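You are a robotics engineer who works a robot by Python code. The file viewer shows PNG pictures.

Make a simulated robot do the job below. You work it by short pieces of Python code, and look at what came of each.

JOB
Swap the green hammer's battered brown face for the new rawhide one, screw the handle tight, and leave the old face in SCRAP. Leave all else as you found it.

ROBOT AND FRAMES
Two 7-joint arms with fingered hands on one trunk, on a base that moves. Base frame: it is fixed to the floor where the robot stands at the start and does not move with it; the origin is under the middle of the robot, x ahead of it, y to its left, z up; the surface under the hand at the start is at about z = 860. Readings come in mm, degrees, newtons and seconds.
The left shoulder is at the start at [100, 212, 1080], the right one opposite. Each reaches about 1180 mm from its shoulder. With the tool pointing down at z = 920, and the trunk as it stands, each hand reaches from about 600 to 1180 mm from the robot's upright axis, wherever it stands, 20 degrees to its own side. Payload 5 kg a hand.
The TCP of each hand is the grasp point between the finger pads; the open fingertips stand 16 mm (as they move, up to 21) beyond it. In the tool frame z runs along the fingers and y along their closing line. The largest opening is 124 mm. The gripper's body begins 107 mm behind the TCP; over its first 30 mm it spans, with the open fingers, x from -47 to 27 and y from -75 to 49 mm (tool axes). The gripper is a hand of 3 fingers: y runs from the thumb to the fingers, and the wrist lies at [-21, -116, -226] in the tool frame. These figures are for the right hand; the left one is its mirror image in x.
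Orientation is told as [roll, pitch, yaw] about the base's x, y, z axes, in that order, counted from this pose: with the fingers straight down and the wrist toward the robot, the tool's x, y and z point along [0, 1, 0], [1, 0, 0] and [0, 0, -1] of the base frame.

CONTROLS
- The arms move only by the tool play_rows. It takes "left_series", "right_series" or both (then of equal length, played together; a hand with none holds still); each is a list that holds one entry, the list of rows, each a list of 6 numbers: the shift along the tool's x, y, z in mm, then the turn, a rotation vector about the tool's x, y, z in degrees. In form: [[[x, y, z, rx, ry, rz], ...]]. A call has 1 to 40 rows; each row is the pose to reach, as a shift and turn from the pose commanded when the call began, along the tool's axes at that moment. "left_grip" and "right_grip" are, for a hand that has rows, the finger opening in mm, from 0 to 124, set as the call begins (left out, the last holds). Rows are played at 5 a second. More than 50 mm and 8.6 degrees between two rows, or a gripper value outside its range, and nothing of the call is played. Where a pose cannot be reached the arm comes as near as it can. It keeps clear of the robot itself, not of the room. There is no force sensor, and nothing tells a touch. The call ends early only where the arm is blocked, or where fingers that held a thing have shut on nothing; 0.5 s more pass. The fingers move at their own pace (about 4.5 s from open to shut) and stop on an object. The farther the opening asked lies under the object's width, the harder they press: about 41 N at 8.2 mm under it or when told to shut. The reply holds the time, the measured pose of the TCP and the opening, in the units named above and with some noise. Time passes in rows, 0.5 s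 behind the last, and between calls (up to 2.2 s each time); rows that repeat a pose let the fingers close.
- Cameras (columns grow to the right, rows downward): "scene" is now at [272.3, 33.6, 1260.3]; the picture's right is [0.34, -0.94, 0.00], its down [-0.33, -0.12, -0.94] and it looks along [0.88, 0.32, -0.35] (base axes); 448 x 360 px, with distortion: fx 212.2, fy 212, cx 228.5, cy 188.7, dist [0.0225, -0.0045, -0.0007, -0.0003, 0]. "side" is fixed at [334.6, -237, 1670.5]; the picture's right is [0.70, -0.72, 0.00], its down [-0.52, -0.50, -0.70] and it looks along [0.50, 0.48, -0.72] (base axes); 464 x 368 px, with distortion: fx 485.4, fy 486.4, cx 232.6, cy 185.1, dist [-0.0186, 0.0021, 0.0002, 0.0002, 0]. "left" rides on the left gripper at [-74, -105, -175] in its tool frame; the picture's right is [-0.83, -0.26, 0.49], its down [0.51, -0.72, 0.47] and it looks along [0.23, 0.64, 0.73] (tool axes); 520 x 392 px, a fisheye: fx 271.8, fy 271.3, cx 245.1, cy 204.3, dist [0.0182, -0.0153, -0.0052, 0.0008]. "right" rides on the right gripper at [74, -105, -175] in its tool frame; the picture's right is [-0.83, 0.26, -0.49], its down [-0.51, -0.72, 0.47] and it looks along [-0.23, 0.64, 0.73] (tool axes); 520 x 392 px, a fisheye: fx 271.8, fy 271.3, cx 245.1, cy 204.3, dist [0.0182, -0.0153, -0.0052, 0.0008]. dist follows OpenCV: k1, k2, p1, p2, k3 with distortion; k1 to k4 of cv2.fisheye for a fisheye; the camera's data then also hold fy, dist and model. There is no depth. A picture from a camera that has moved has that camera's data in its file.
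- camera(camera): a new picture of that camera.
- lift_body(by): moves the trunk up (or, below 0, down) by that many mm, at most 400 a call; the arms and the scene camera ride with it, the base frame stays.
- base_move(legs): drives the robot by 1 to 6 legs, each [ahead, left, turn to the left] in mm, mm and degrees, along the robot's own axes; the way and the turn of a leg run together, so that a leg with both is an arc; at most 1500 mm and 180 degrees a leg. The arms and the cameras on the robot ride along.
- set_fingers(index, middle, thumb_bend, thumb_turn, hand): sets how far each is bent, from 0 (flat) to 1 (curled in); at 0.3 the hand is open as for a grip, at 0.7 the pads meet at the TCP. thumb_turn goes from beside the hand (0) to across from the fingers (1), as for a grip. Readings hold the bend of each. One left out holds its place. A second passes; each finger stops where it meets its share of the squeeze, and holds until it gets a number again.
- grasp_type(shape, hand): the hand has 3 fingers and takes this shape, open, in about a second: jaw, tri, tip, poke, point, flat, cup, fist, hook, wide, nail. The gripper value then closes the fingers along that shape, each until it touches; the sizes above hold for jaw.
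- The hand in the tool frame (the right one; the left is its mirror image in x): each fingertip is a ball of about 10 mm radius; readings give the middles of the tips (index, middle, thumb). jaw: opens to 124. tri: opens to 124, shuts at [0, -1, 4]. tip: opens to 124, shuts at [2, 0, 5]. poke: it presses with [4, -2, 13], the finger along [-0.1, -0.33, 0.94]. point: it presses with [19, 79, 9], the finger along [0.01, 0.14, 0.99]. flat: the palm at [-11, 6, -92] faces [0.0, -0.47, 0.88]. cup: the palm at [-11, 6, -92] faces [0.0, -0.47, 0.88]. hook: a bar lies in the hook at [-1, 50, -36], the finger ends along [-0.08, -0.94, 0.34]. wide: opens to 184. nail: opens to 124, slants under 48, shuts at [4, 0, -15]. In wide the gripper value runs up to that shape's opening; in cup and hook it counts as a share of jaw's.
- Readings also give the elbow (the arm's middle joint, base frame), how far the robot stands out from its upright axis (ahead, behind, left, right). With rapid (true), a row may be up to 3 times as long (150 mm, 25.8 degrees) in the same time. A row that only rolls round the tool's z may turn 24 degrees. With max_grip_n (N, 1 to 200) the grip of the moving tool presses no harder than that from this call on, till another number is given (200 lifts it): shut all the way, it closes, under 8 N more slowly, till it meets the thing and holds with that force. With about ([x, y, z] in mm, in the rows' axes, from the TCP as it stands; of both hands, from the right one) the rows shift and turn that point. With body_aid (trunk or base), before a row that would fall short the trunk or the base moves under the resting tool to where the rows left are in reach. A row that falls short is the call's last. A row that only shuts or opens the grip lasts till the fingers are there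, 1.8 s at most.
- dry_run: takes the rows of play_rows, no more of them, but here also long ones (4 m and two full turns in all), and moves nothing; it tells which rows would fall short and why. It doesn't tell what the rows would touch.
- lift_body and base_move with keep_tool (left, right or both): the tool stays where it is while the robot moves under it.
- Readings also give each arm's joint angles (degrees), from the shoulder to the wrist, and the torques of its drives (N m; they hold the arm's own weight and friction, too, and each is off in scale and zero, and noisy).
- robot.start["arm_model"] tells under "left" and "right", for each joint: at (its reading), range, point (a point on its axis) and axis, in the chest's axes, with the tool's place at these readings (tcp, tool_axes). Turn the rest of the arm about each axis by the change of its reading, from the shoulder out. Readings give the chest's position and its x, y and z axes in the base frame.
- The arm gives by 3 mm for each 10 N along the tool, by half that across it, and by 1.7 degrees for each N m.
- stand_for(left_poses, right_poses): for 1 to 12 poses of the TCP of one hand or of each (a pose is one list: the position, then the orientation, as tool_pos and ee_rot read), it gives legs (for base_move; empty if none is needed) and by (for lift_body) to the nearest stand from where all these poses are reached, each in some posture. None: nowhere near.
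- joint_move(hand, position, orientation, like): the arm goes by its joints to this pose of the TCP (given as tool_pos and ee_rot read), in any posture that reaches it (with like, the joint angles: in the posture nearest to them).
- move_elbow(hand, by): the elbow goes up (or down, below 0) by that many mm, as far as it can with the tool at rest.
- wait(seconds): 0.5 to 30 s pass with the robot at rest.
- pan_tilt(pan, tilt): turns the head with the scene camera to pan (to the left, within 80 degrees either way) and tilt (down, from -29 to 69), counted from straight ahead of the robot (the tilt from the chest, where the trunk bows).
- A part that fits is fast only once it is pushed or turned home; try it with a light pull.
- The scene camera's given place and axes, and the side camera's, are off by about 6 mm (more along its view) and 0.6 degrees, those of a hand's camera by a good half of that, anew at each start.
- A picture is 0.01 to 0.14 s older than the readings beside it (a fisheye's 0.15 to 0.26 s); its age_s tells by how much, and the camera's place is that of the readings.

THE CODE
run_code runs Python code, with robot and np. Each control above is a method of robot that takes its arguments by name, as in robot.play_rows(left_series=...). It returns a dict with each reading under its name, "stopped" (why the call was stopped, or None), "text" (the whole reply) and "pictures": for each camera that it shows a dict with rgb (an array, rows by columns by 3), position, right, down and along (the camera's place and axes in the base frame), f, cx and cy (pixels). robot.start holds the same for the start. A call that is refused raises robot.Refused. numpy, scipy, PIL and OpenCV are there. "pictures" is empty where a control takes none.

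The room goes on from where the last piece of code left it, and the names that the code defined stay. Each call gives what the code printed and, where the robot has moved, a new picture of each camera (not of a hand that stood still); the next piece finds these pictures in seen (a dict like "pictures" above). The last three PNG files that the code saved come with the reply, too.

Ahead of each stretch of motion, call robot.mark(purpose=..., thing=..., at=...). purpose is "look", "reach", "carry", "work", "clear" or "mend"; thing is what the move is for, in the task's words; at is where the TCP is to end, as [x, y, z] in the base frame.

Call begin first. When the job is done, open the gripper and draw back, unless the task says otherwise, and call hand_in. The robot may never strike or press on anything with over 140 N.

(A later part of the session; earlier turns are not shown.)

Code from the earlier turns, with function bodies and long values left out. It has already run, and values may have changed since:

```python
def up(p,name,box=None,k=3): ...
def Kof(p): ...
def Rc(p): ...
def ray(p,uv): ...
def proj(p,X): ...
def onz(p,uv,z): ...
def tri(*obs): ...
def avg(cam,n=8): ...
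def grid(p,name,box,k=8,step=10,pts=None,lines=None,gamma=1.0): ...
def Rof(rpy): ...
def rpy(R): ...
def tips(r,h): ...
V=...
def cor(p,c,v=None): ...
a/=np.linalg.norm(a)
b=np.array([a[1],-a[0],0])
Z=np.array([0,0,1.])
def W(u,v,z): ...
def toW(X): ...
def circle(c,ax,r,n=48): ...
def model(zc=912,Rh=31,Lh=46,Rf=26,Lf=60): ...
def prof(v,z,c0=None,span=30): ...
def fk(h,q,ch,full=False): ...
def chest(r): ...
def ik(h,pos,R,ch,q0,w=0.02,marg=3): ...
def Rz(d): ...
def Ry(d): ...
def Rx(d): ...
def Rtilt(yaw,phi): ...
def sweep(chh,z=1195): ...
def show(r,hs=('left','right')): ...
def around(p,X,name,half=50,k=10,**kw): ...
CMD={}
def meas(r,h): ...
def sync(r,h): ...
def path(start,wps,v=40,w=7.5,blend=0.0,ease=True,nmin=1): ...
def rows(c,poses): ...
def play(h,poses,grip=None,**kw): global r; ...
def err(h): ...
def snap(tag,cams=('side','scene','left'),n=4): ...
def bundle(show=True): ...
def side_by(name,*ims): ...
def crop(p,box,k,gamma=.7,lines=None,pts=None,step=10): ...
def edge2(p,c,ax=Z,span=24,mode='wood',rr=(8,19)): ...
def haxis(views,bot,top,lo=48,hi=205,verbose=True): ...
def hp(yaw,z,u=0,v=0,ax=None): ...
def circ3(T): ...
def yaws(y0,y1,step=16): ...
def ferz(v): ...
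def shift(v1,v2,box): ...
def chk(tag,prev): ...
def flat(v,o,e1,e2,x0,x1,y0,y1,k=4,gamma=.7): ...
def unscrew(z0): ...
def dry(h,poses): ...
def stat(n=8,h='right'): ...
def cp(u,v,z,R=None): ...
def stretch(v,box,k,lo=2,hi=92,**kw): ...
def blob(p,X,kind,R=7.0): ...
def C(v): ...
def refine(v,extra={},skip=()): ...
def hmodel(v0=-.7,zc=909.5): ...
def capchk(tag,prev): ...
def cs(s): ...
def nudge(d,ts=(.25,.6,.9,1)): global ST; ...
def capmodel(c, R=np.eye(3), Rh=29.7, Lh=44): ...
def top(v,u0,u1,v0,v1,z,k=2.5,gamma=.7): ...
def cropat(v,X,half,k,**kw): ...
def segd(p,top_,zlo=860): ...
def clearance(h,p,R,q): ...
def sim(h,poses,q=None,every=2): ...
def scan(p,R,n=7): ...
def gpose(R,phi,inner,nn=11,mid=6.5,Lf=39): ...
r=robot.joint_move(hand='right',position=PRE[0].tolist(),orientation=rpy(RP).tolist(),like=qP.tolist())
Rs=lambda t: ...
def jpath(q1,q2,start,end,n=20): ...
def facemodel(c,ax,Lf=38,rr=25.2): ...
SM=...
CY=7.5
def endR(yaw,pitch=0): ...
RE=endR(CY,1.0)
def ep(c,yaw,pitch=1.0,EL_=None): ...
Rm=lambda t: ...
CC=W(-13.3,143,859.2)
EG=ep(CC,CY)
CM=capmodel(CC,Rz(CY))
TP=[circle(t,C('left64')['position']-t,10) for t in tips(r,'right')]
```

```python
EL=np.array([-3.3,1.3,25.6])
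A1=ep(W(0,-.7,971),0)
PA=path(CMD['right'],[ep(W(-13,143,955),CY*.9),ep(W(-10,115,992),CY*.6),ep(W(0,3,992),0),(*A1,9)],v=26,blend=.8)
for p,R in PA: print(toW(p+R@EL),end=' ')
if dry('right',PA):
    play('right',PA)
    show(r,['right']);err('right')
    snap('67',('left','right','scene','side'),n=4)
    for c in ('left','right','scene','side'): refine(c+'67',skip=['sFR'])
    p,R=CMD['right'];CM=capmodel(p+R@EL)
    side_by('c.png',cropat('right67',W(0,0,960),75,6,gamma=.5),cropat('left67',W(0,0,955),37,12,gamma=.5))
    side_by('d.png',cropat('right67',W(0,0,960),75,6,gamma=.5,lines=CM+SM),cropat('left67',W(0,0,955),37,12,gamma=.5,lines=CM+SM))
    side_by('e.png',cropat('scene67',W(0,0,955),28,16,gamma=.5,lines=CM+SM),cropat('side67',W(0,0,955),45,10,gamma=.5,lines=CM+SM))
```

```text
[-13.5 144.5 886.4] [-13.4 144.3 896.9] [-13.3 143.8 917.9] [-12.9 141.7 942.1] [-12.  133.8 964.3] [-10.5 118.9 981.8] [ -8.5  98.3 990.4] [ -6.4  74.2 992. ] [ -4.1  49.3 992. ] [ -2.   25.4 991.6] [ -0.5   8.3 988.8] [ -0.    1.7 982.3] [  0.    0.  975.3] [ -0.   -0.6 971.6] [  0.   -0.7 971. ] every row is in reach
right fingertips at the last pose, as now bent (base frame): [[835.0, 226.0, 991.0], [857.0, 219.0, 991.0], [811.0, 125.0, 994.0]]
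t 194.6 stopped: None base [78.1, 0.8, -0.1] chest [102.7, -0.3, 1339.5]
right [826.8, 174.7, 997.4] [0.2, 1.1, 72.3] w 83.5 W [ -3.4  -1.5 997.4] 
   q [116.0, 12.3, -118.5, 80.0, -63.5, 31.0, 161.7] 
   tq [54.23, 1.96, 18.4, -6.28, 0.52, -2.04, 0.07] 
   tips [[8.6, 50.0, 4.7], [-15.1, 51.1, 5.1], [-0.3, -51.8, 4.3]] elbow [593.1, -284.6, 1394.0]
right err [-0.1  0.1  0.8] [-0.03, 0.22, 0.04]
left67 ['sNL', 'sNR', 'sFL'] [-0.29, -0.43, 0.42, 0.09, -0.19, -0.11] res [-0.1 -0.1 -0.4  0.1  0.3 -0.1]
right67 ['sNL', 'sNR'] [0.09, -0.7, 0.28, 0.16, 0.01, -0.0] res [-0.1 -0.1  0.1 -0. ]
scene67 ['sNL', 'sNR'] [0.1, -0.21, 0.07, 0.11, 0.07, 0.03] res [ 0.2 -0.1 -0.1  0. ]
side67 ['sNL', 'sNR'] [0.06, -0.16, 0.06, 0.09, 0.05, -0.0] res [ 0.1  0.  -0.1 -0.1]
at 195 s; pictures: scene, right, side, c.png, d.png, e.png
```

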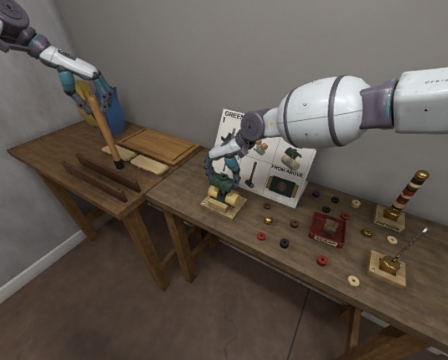

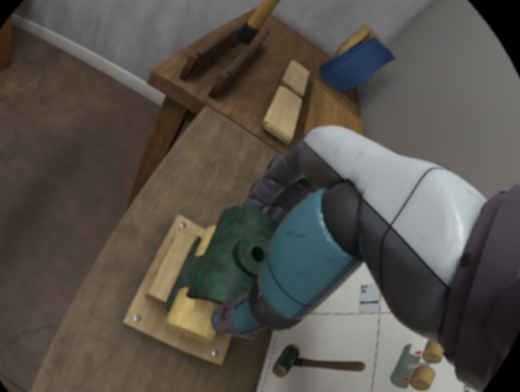

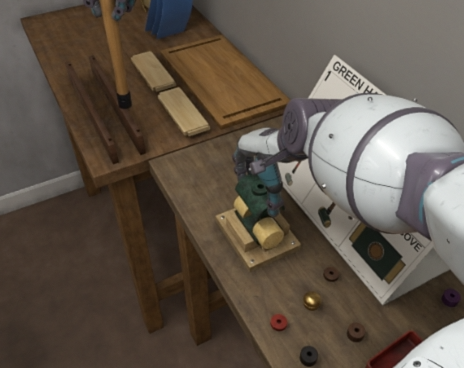

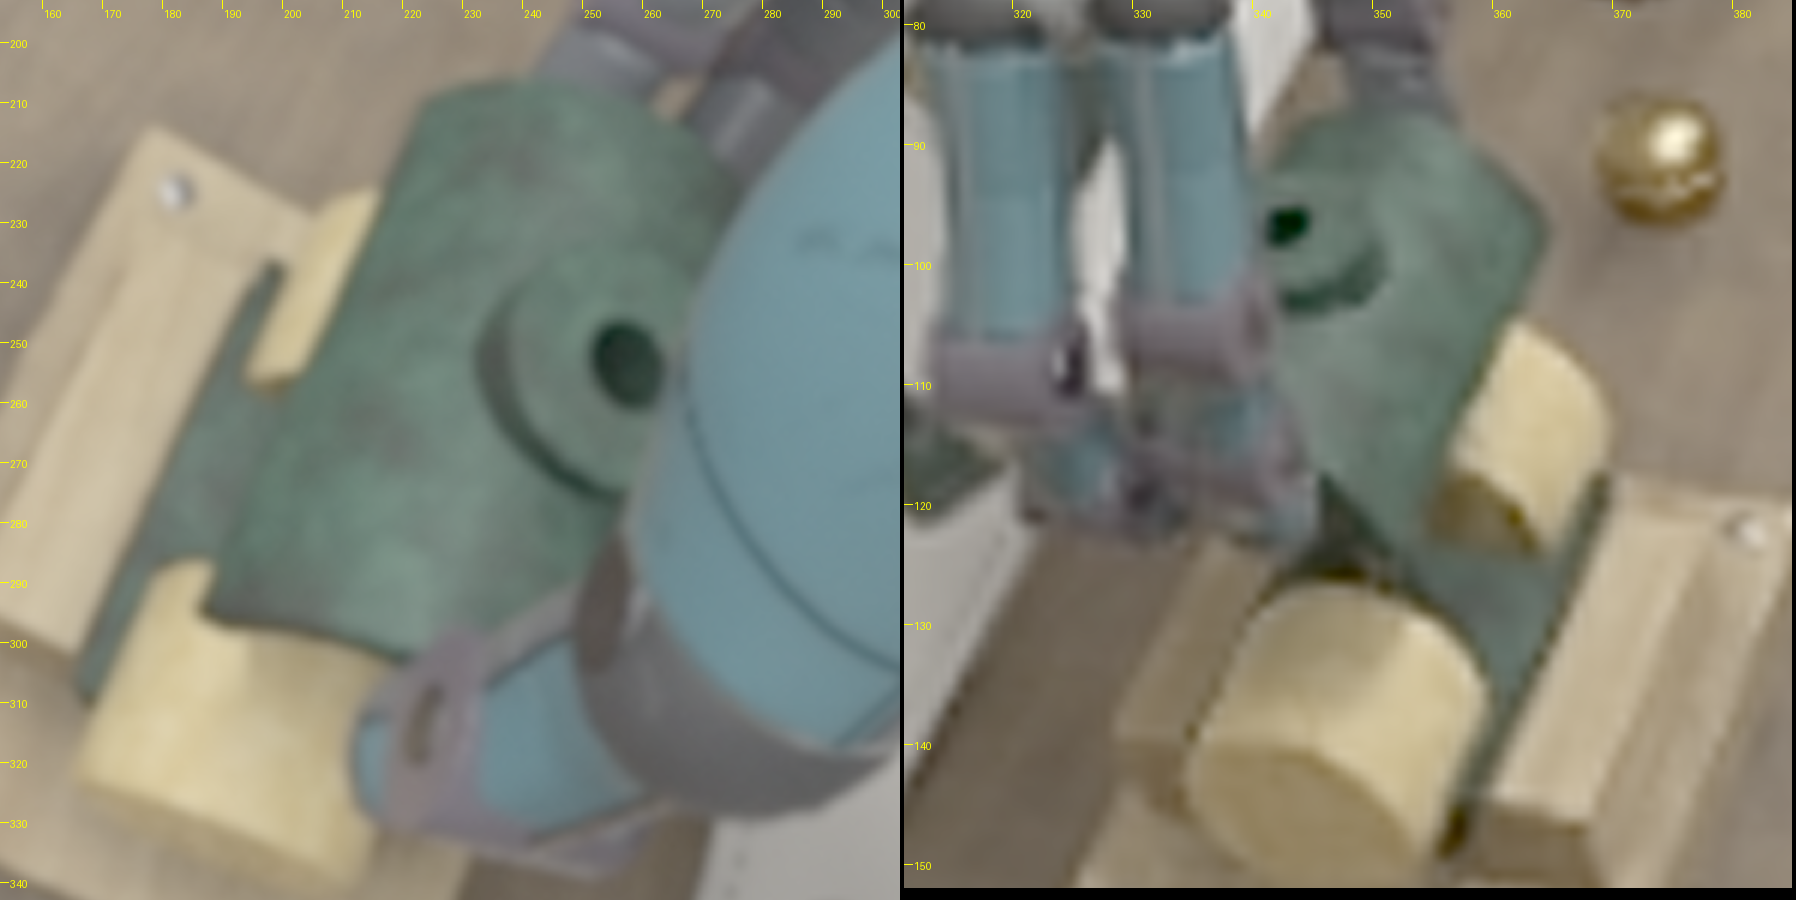

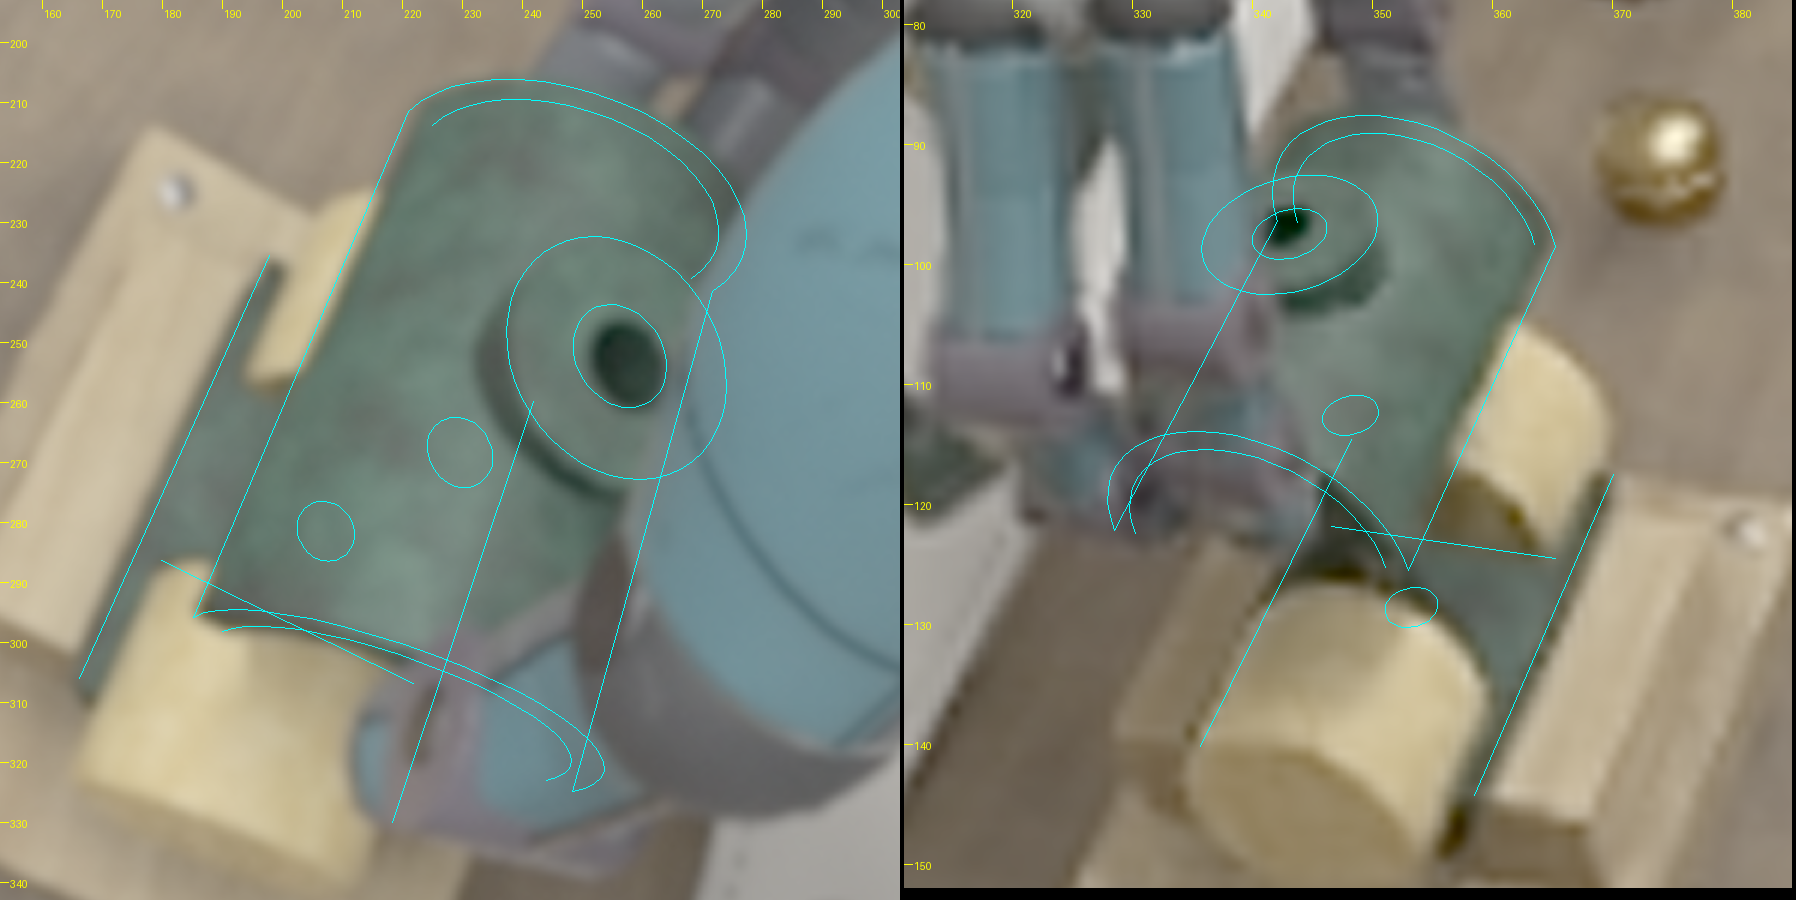

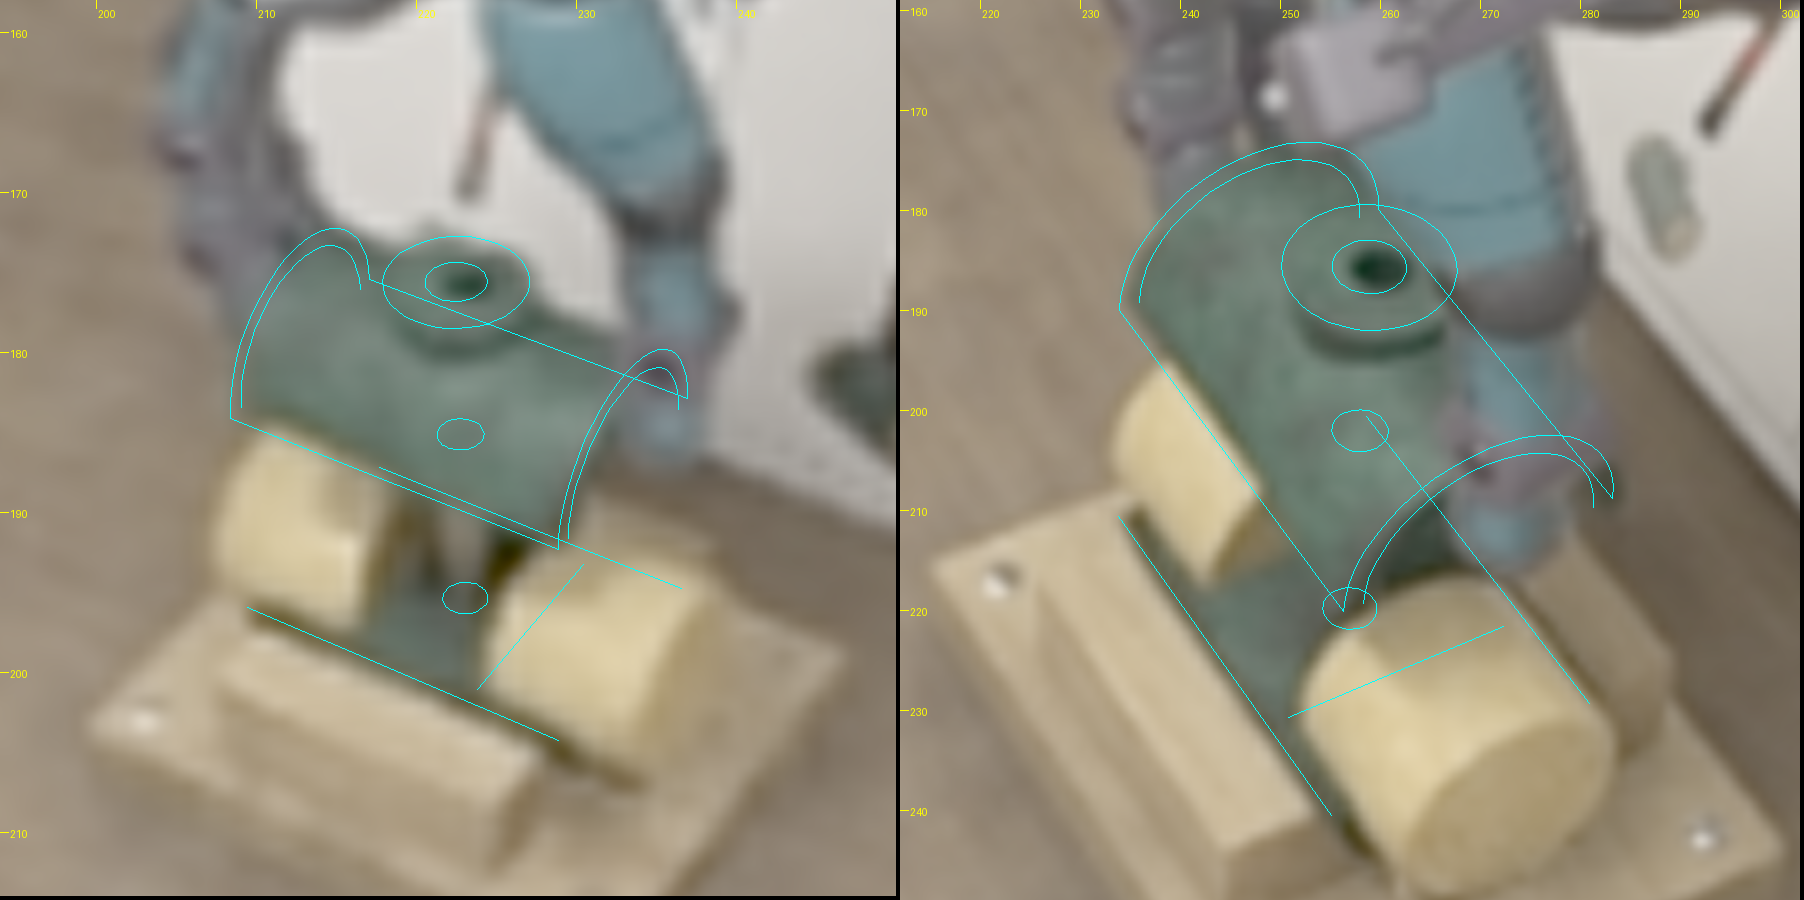

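```python
X,res=tri((C('right67'),(257.3,253.6)),(C('left67'),(342.8,96.8)),(C('side67'),(259.6,185.9)),(C('scene67'),(223.0,175.7)));print(toW(X),res)
def studm(c,top=963,rr=5.5,v=None):
    L=[circle(np.r_[c[:2],top],Z,rr)]
    d=np.cross(C(v)['position']-c,Z);d/=np.linalg.norm(d)
    return L+[[np.r_[c[:2],909.5]+s*rr*d,np.r_[c[:2],top]+s*rr*d] for s in(1,-1)]
ims=[];ims2=[]
for v,hf in [('right62',32),('right45',40),('right55',30),('left49',14),('side49',15),('scene64',10)]:
    ims.append(cropat(v,W(0,-.7,940),hf,int(155/hf),lines=studm(W(0,-.7,940),v=v),gamma=.8));ims2.append(cropat(v,W(0,-.7,940),hf,int(155/hf),gamma=.8))
side_by('c.png',*ims);side_by('d.png',*ims2)
```

```text
[   0.8   -2.1 1009.2] [0.4, 0.5, 0.2, 0.6]
at 195 s; pictures: c.png, d.png
```

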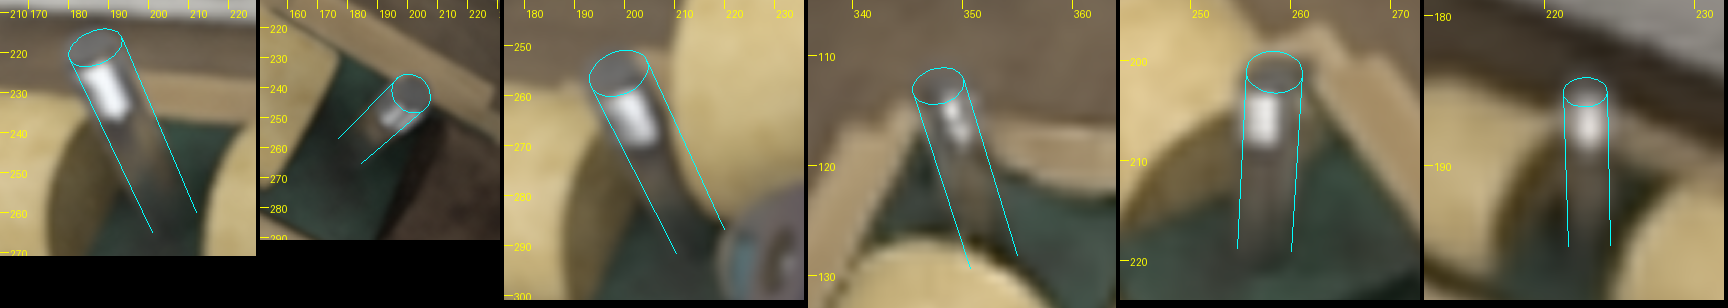

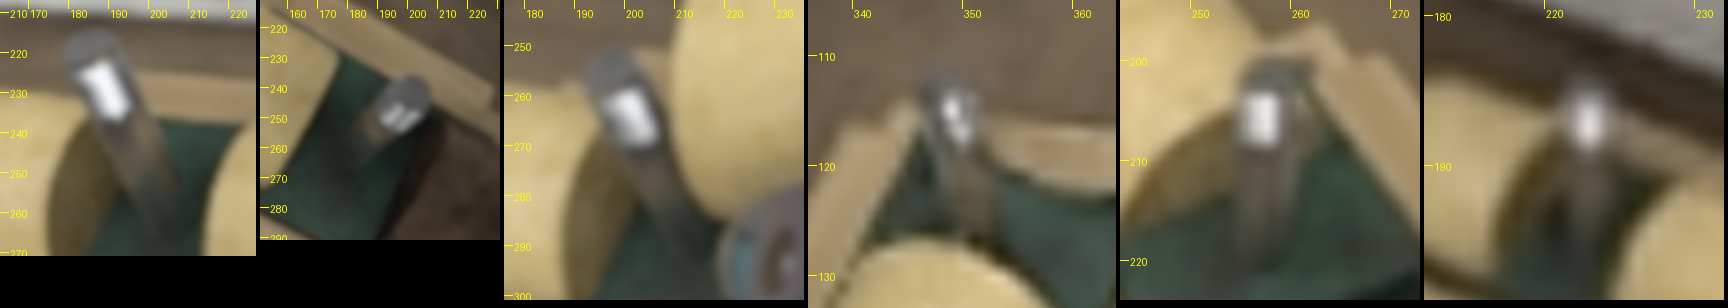

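```python
OFF=-b*.6+a*1.3
def ec(z,du=0,dv=0,yaw=0): return ep(W(du,-.7+dv,z)+OFF,yaw)
play('right',[ec(z) for z in(970,967.5,964.5,961.5,958.5,956,955)])
show(r,['right']);err('right')
def capchk(tag,z):
    snap(tag,('left','right','scene','side'),n=3)
    for c in ('left','right','scene','side'): refine(c+tag,skip=['sFR'])
    CM=capmodel(W(0,-.7,z))
    side_by('d.png',cropat('right'+tag,W(0,0,z),75,6,gamma=.5,lines=CM+SM[2:3]),cropat('left'+tag,W(0,0,z),37,12,gamma=.5,lines=CM+SM[2:3]))
    side_by('e.png',cropat('scene'+tag,W(0,0,z),28,16,gamma=.5,lines=CM+SM[2:3]),cropat('side'+tag,W(0,0,z),45,10,gamma=.5,lines=CM+SM[2:3]))
capchk('68',955.3)
```

```text
t 196.5 stopped: None base [78.0, 0.8, -0.1] chest [103.6, 0.5, 1339.6]
right [826.6, 176.4, 981.2] [0.1, 1.1, 72.3] w 82.1 W [ -4.1   0.  981.2] 
   q [115.0, 11.8, -119.0, 79.5, -63.9, 30.1, 161.7] 
   tq [52.92, 0.91, 18.07, -6.63, 0.57, -1.97, 0.01] 
   tips [[8.8, 51.0, 5.4], [-16.6, 50.1, 5.2], [1.1, -51.5, 3.9]] elbow [595.4, -277.9, 1387.4]
right err [-0.1  0.3  0.6] [-0.06, 0.13, 0.04]
left68 ['sNL', 'sNR', 'sFL'] [-0.52, 0.14, 0.42, -0.13, -0.25, -0.08] res [-0.2 -0.2 -0.1 -0.   0.2  0.3]
right68 ['sNL', 'sNR'] [-0.2, -0.3, 1.55, 0.08, -0.05, -0.07] res [-0.3  0.3  0.3 -0.3]
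scene68 ['sNL', 'sNR'] [0.11, -0.28, 0.1, 0.14, 0.07, 0.01] res [ 0.2 -0.  -0.2 -0.1]
side68 ['sNL', 'sNR'] [0.05, -0.17, 0.07, 0.09, 0.05, 0.0] res [ 0.1  0.  -0.1 -0.1]
at 197 s; pictures: scene, right, side, d.png, e.png
```

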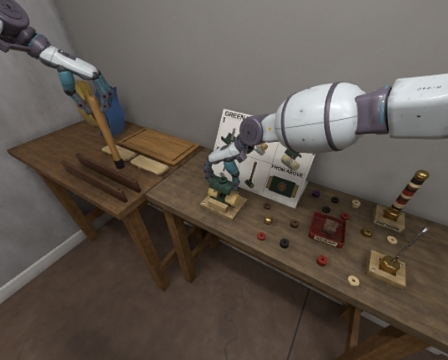

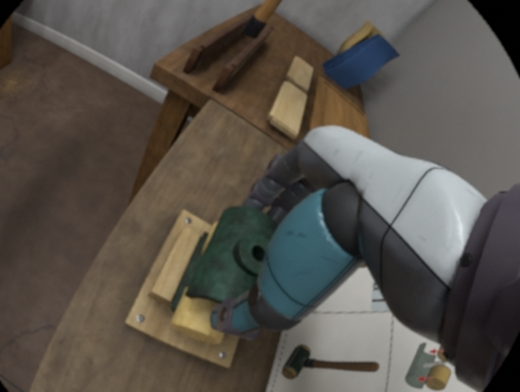

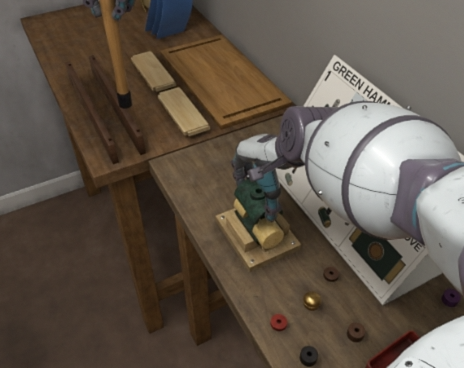

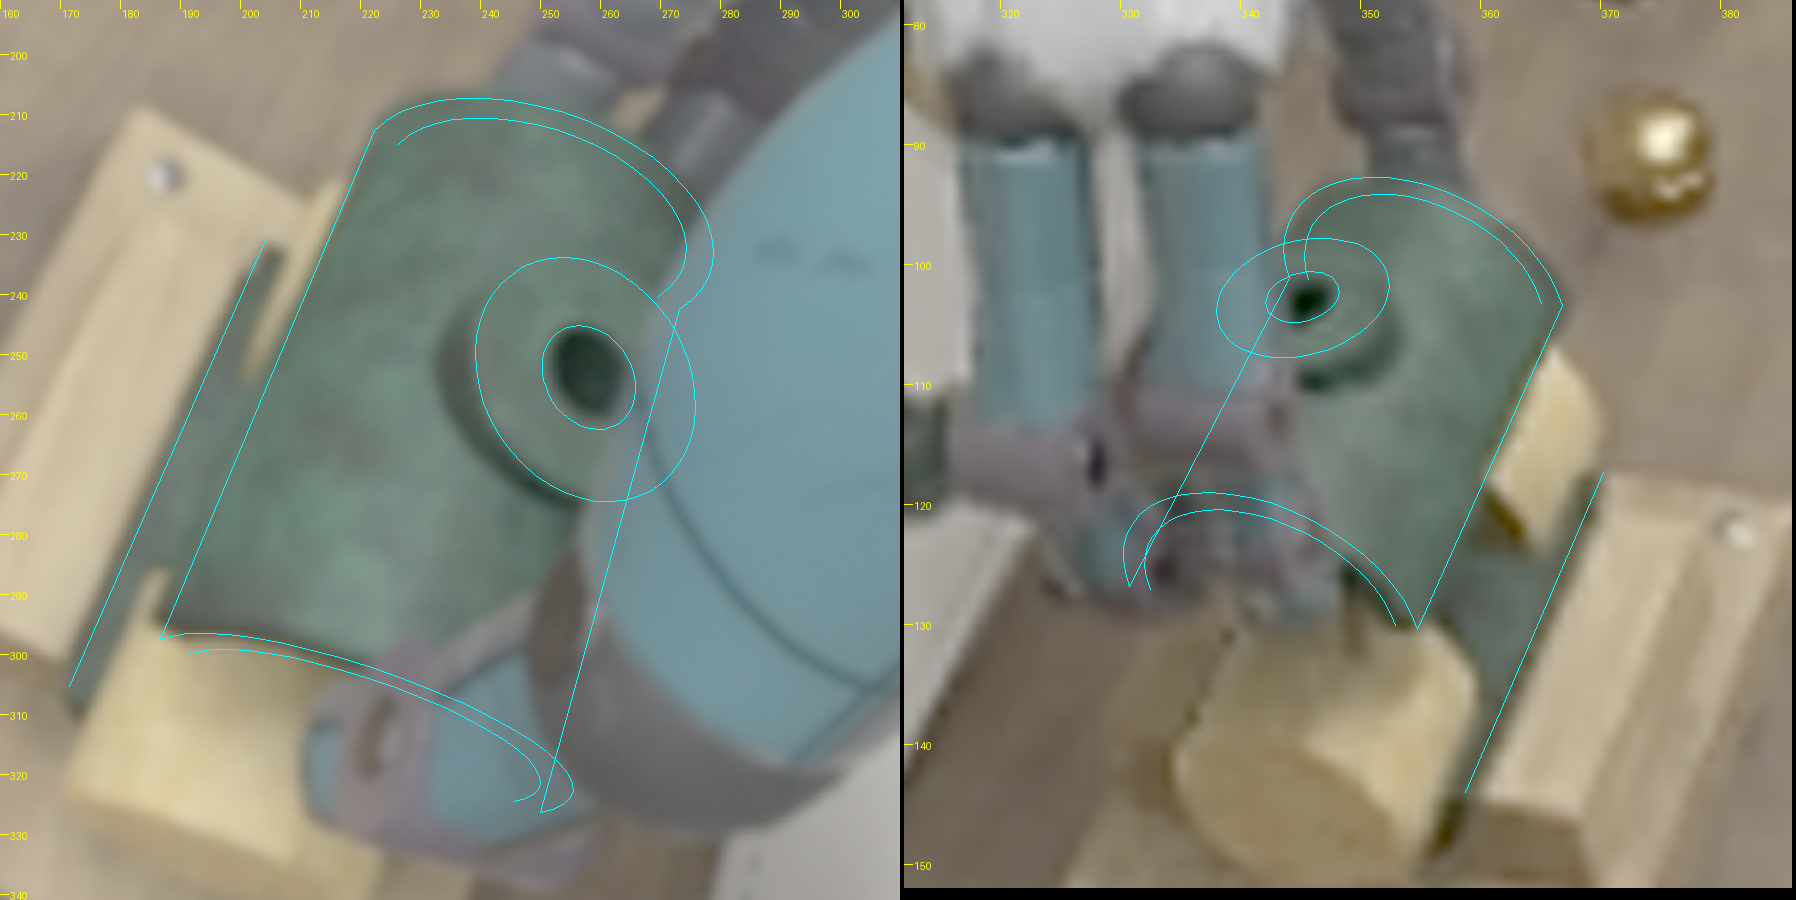

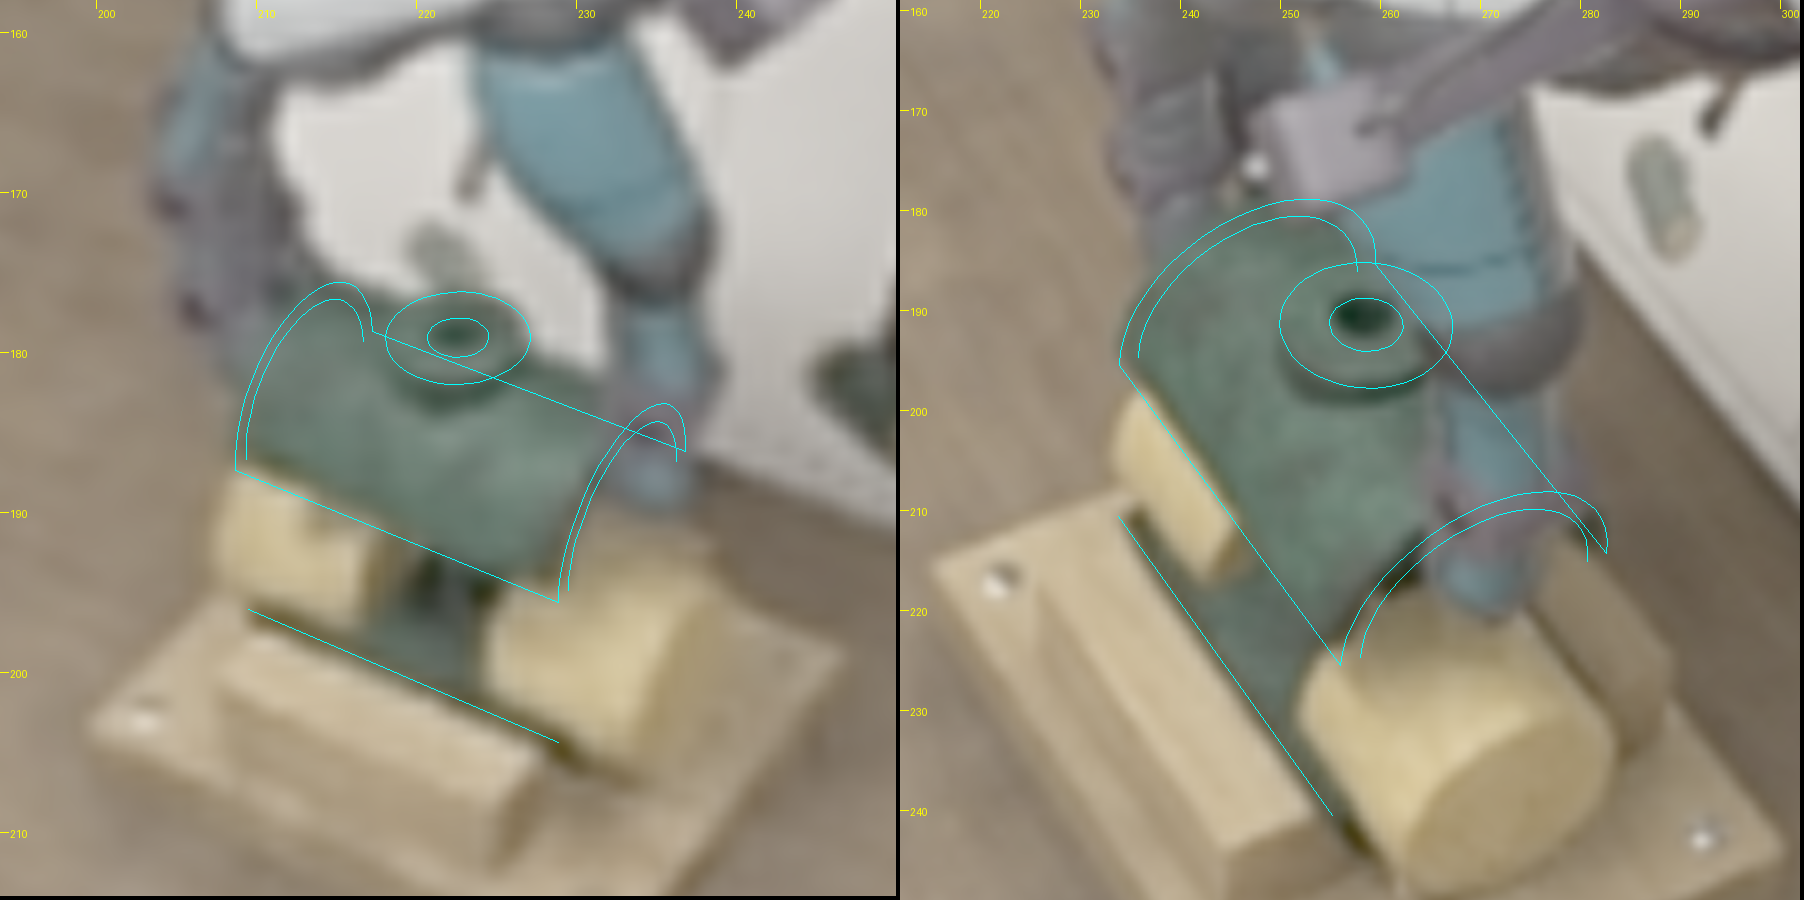

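```python
OFF=-b*.1+a*.5
play('right',[ec(z) for z in(954,951,947,943,939.5,937,936)])
show(r,['right']);err('right')
capchk('69',936.5)
side_by('c.png',crop(V['right68'][1],(170,190,300,330),6,gamma=.5),crop(V['right69'][1],(170,190,300,330),6,gamma=.5))
```

```text
t 198.3 stopped: None base [78.1, 0.8, -0.1] chest [104.0, 0.7, 1339.5]
right [828.3, 176.5, 962.5] [0.1, 1.1, 72.3] w 81.4 W [ -2.5   0.7 962.5] 
   q [113.6, 11.5, -119.5, 78.6, -64.3, 29.2, 161.0] 
   tq [55.03, 1.83, 17.74, -6.49, 0.32, -2.12, 0.01] 
   tips [[8.7, 50.8, 4.8], [-14.8, 51.5, 4.7], [-0.2, -52.3, 3.4]] elbow [597.3, -276.2, 1373.8]
right err [1.3 1.4 0.9] [-0.06, 0.13, 0.04]
left69 ['sNL', 'sNR', 'sFL'] [-0.32, -0.46, 0.1, 0.15, -0.12, -0.09] res [-0.1 -0.2  0.   0.   0.   0.1]
right69 ['sNL', 'sNR'] [-0.45, -0.62, 0.23, 0.12, -0.09, 0.01] res [-0.1 -0.   0.1 -0.1]
scene69 ['sNL'] [0.18, -0.24, 0.04, 0.13, 0.1, 0.01] res [ 0.1 -0.1]
side69 ['sNL', 'sNR'] [0.05, -0.18, 0.08, 0.1, 0.04, 0.0] res [ 0.1  0.1 -0.1 -0.1]
at 198 s; pictures: scene, right, side, d.png, e.png, c.png
```

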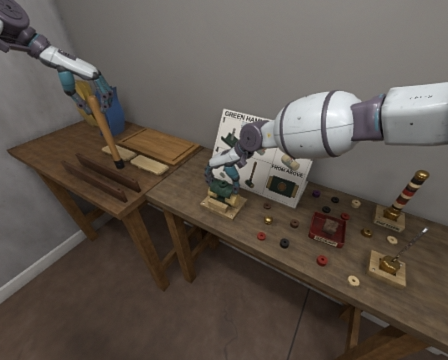

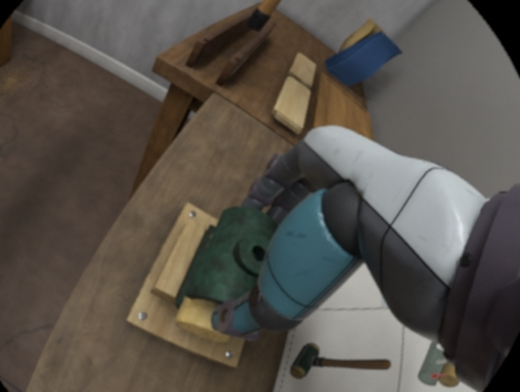

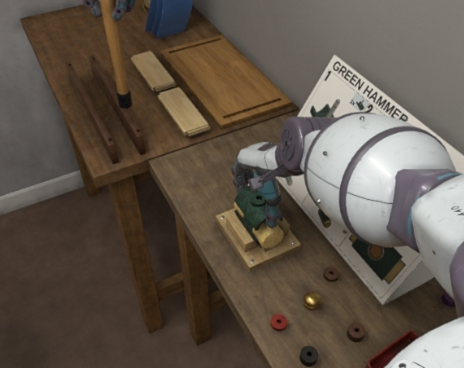

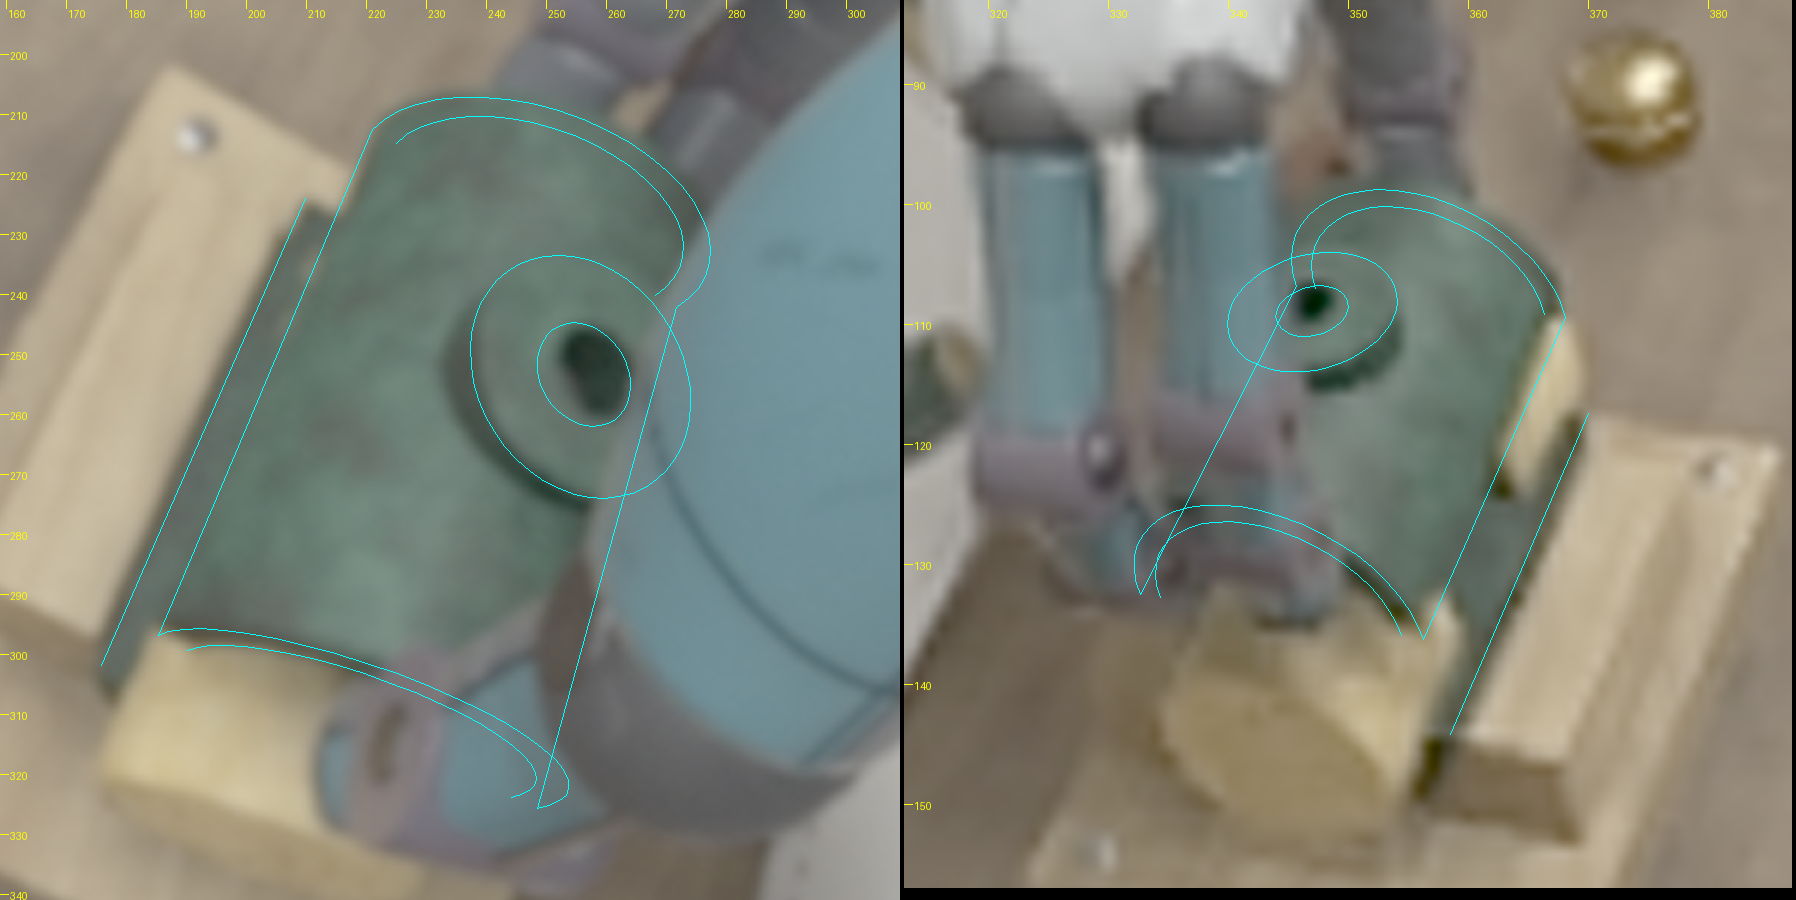

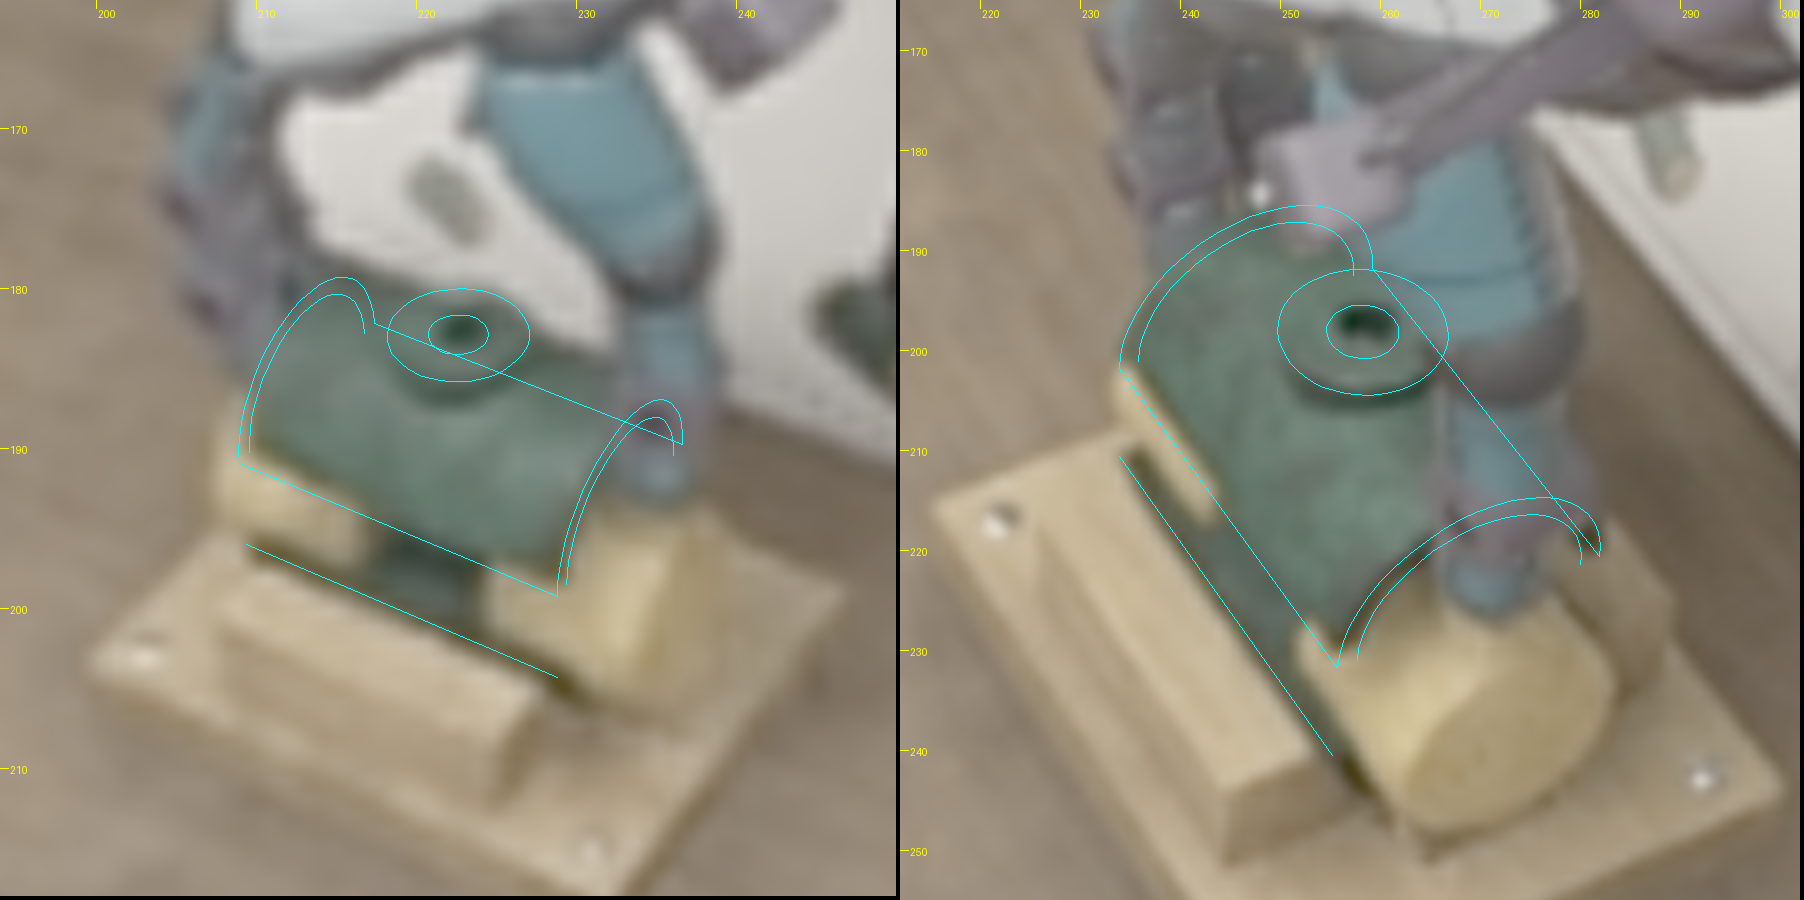

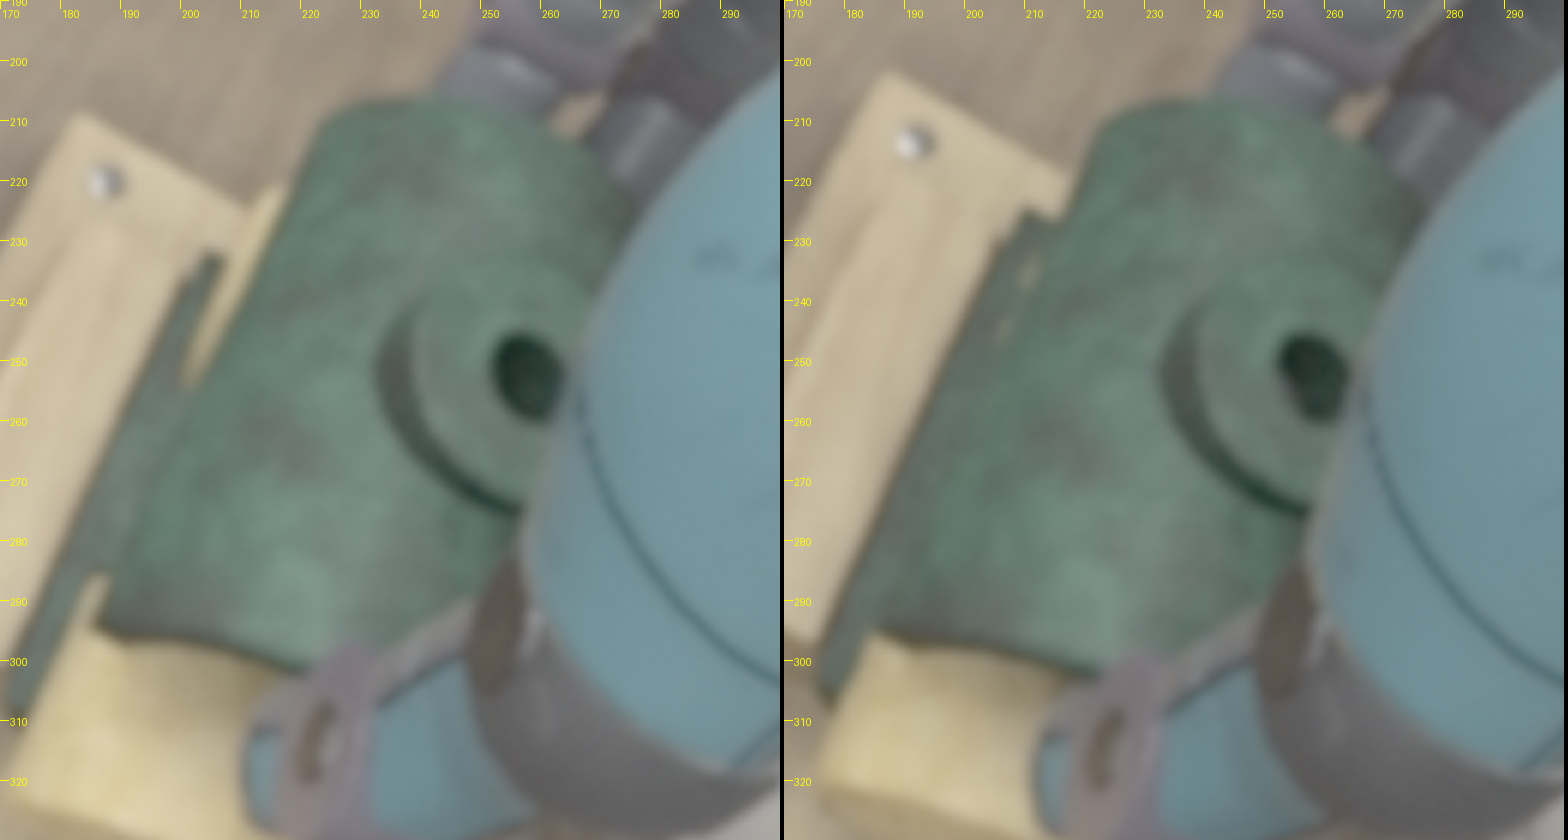

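```python
OFF=-b*.3+a*.2
play('right',[ec(z) for z in(935,932.5,929.5,926.5,924.5,923.5)])
show(r,['right']);err('right')
capchk('70',924)
side_by('c.png',crop(V['right69'][1],(170,190,300,330),6,gamma=.5),crop(V['right70'][1],(170,190,300,330),6,gamma=.5))
for t in tips(r,'right'): x=toW(t);print(x,np.hypot(x[0],x[2]-909.5))
```

```text
t 199.5 stopped: None base [78.1, 0.8, -0.1] chest [103.8, 0.5, 1339.7]
right [827.5, 175.2, 953.5] [-0.1, 0.7, 72.2] w 81.3 W [ -2.9  -0.8 953.5] 
   q [112.9, 11.4, -119.8, 78.5, -64.7, 28.3, 161.0] 
   tq [49.69, 0.86, 15.36, -4.89, 0.41, -1.06, -0.04] 
   tips [[8.7, 50.8, 4.8], [-16.2, 51.9, 4.8], [-0.2, -52.3, 3.4]] elbow [595.4, -275.8, 1369.3]
right err [0.8 0.3 4.4] [0.26, -0.19, -0.06]
left70 ['sNL', 'sNR', 'sFL'] [-0.32, -0.43, 0.14, 0.12, -0.13, -0.09] res [-0.1 -0.2  0.   0.1  0.   0.1]
right70 ['sNL', 'sNR'] [0.0, 0.22, 0.99, -0.01, -0.05, -0.11] res [-0.2  0.2  0.2 -0.1]
scene70 ['sNL', 'sNR'] [0.1, -0.21, 0.07, 0.11, 0.07, 0.03] res [ 0.2 -0.1 -0.1  0. ]
side70 ['sNL', 'sNR'] [0.05, -0.17, 0.07, 0.09, 0.05, 0.0] res [ 0.1  0.  -0.1 -0.1]
[-11.6  49.9 948.1] 40.257629664517175
[ 13.3  51.  948.1] 40.837927255639606
[ -2.8 -53.2 950.7] 41.33194713961396
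at 200 s; pictures: scene, right, side, d.png, e.png, c.png
```

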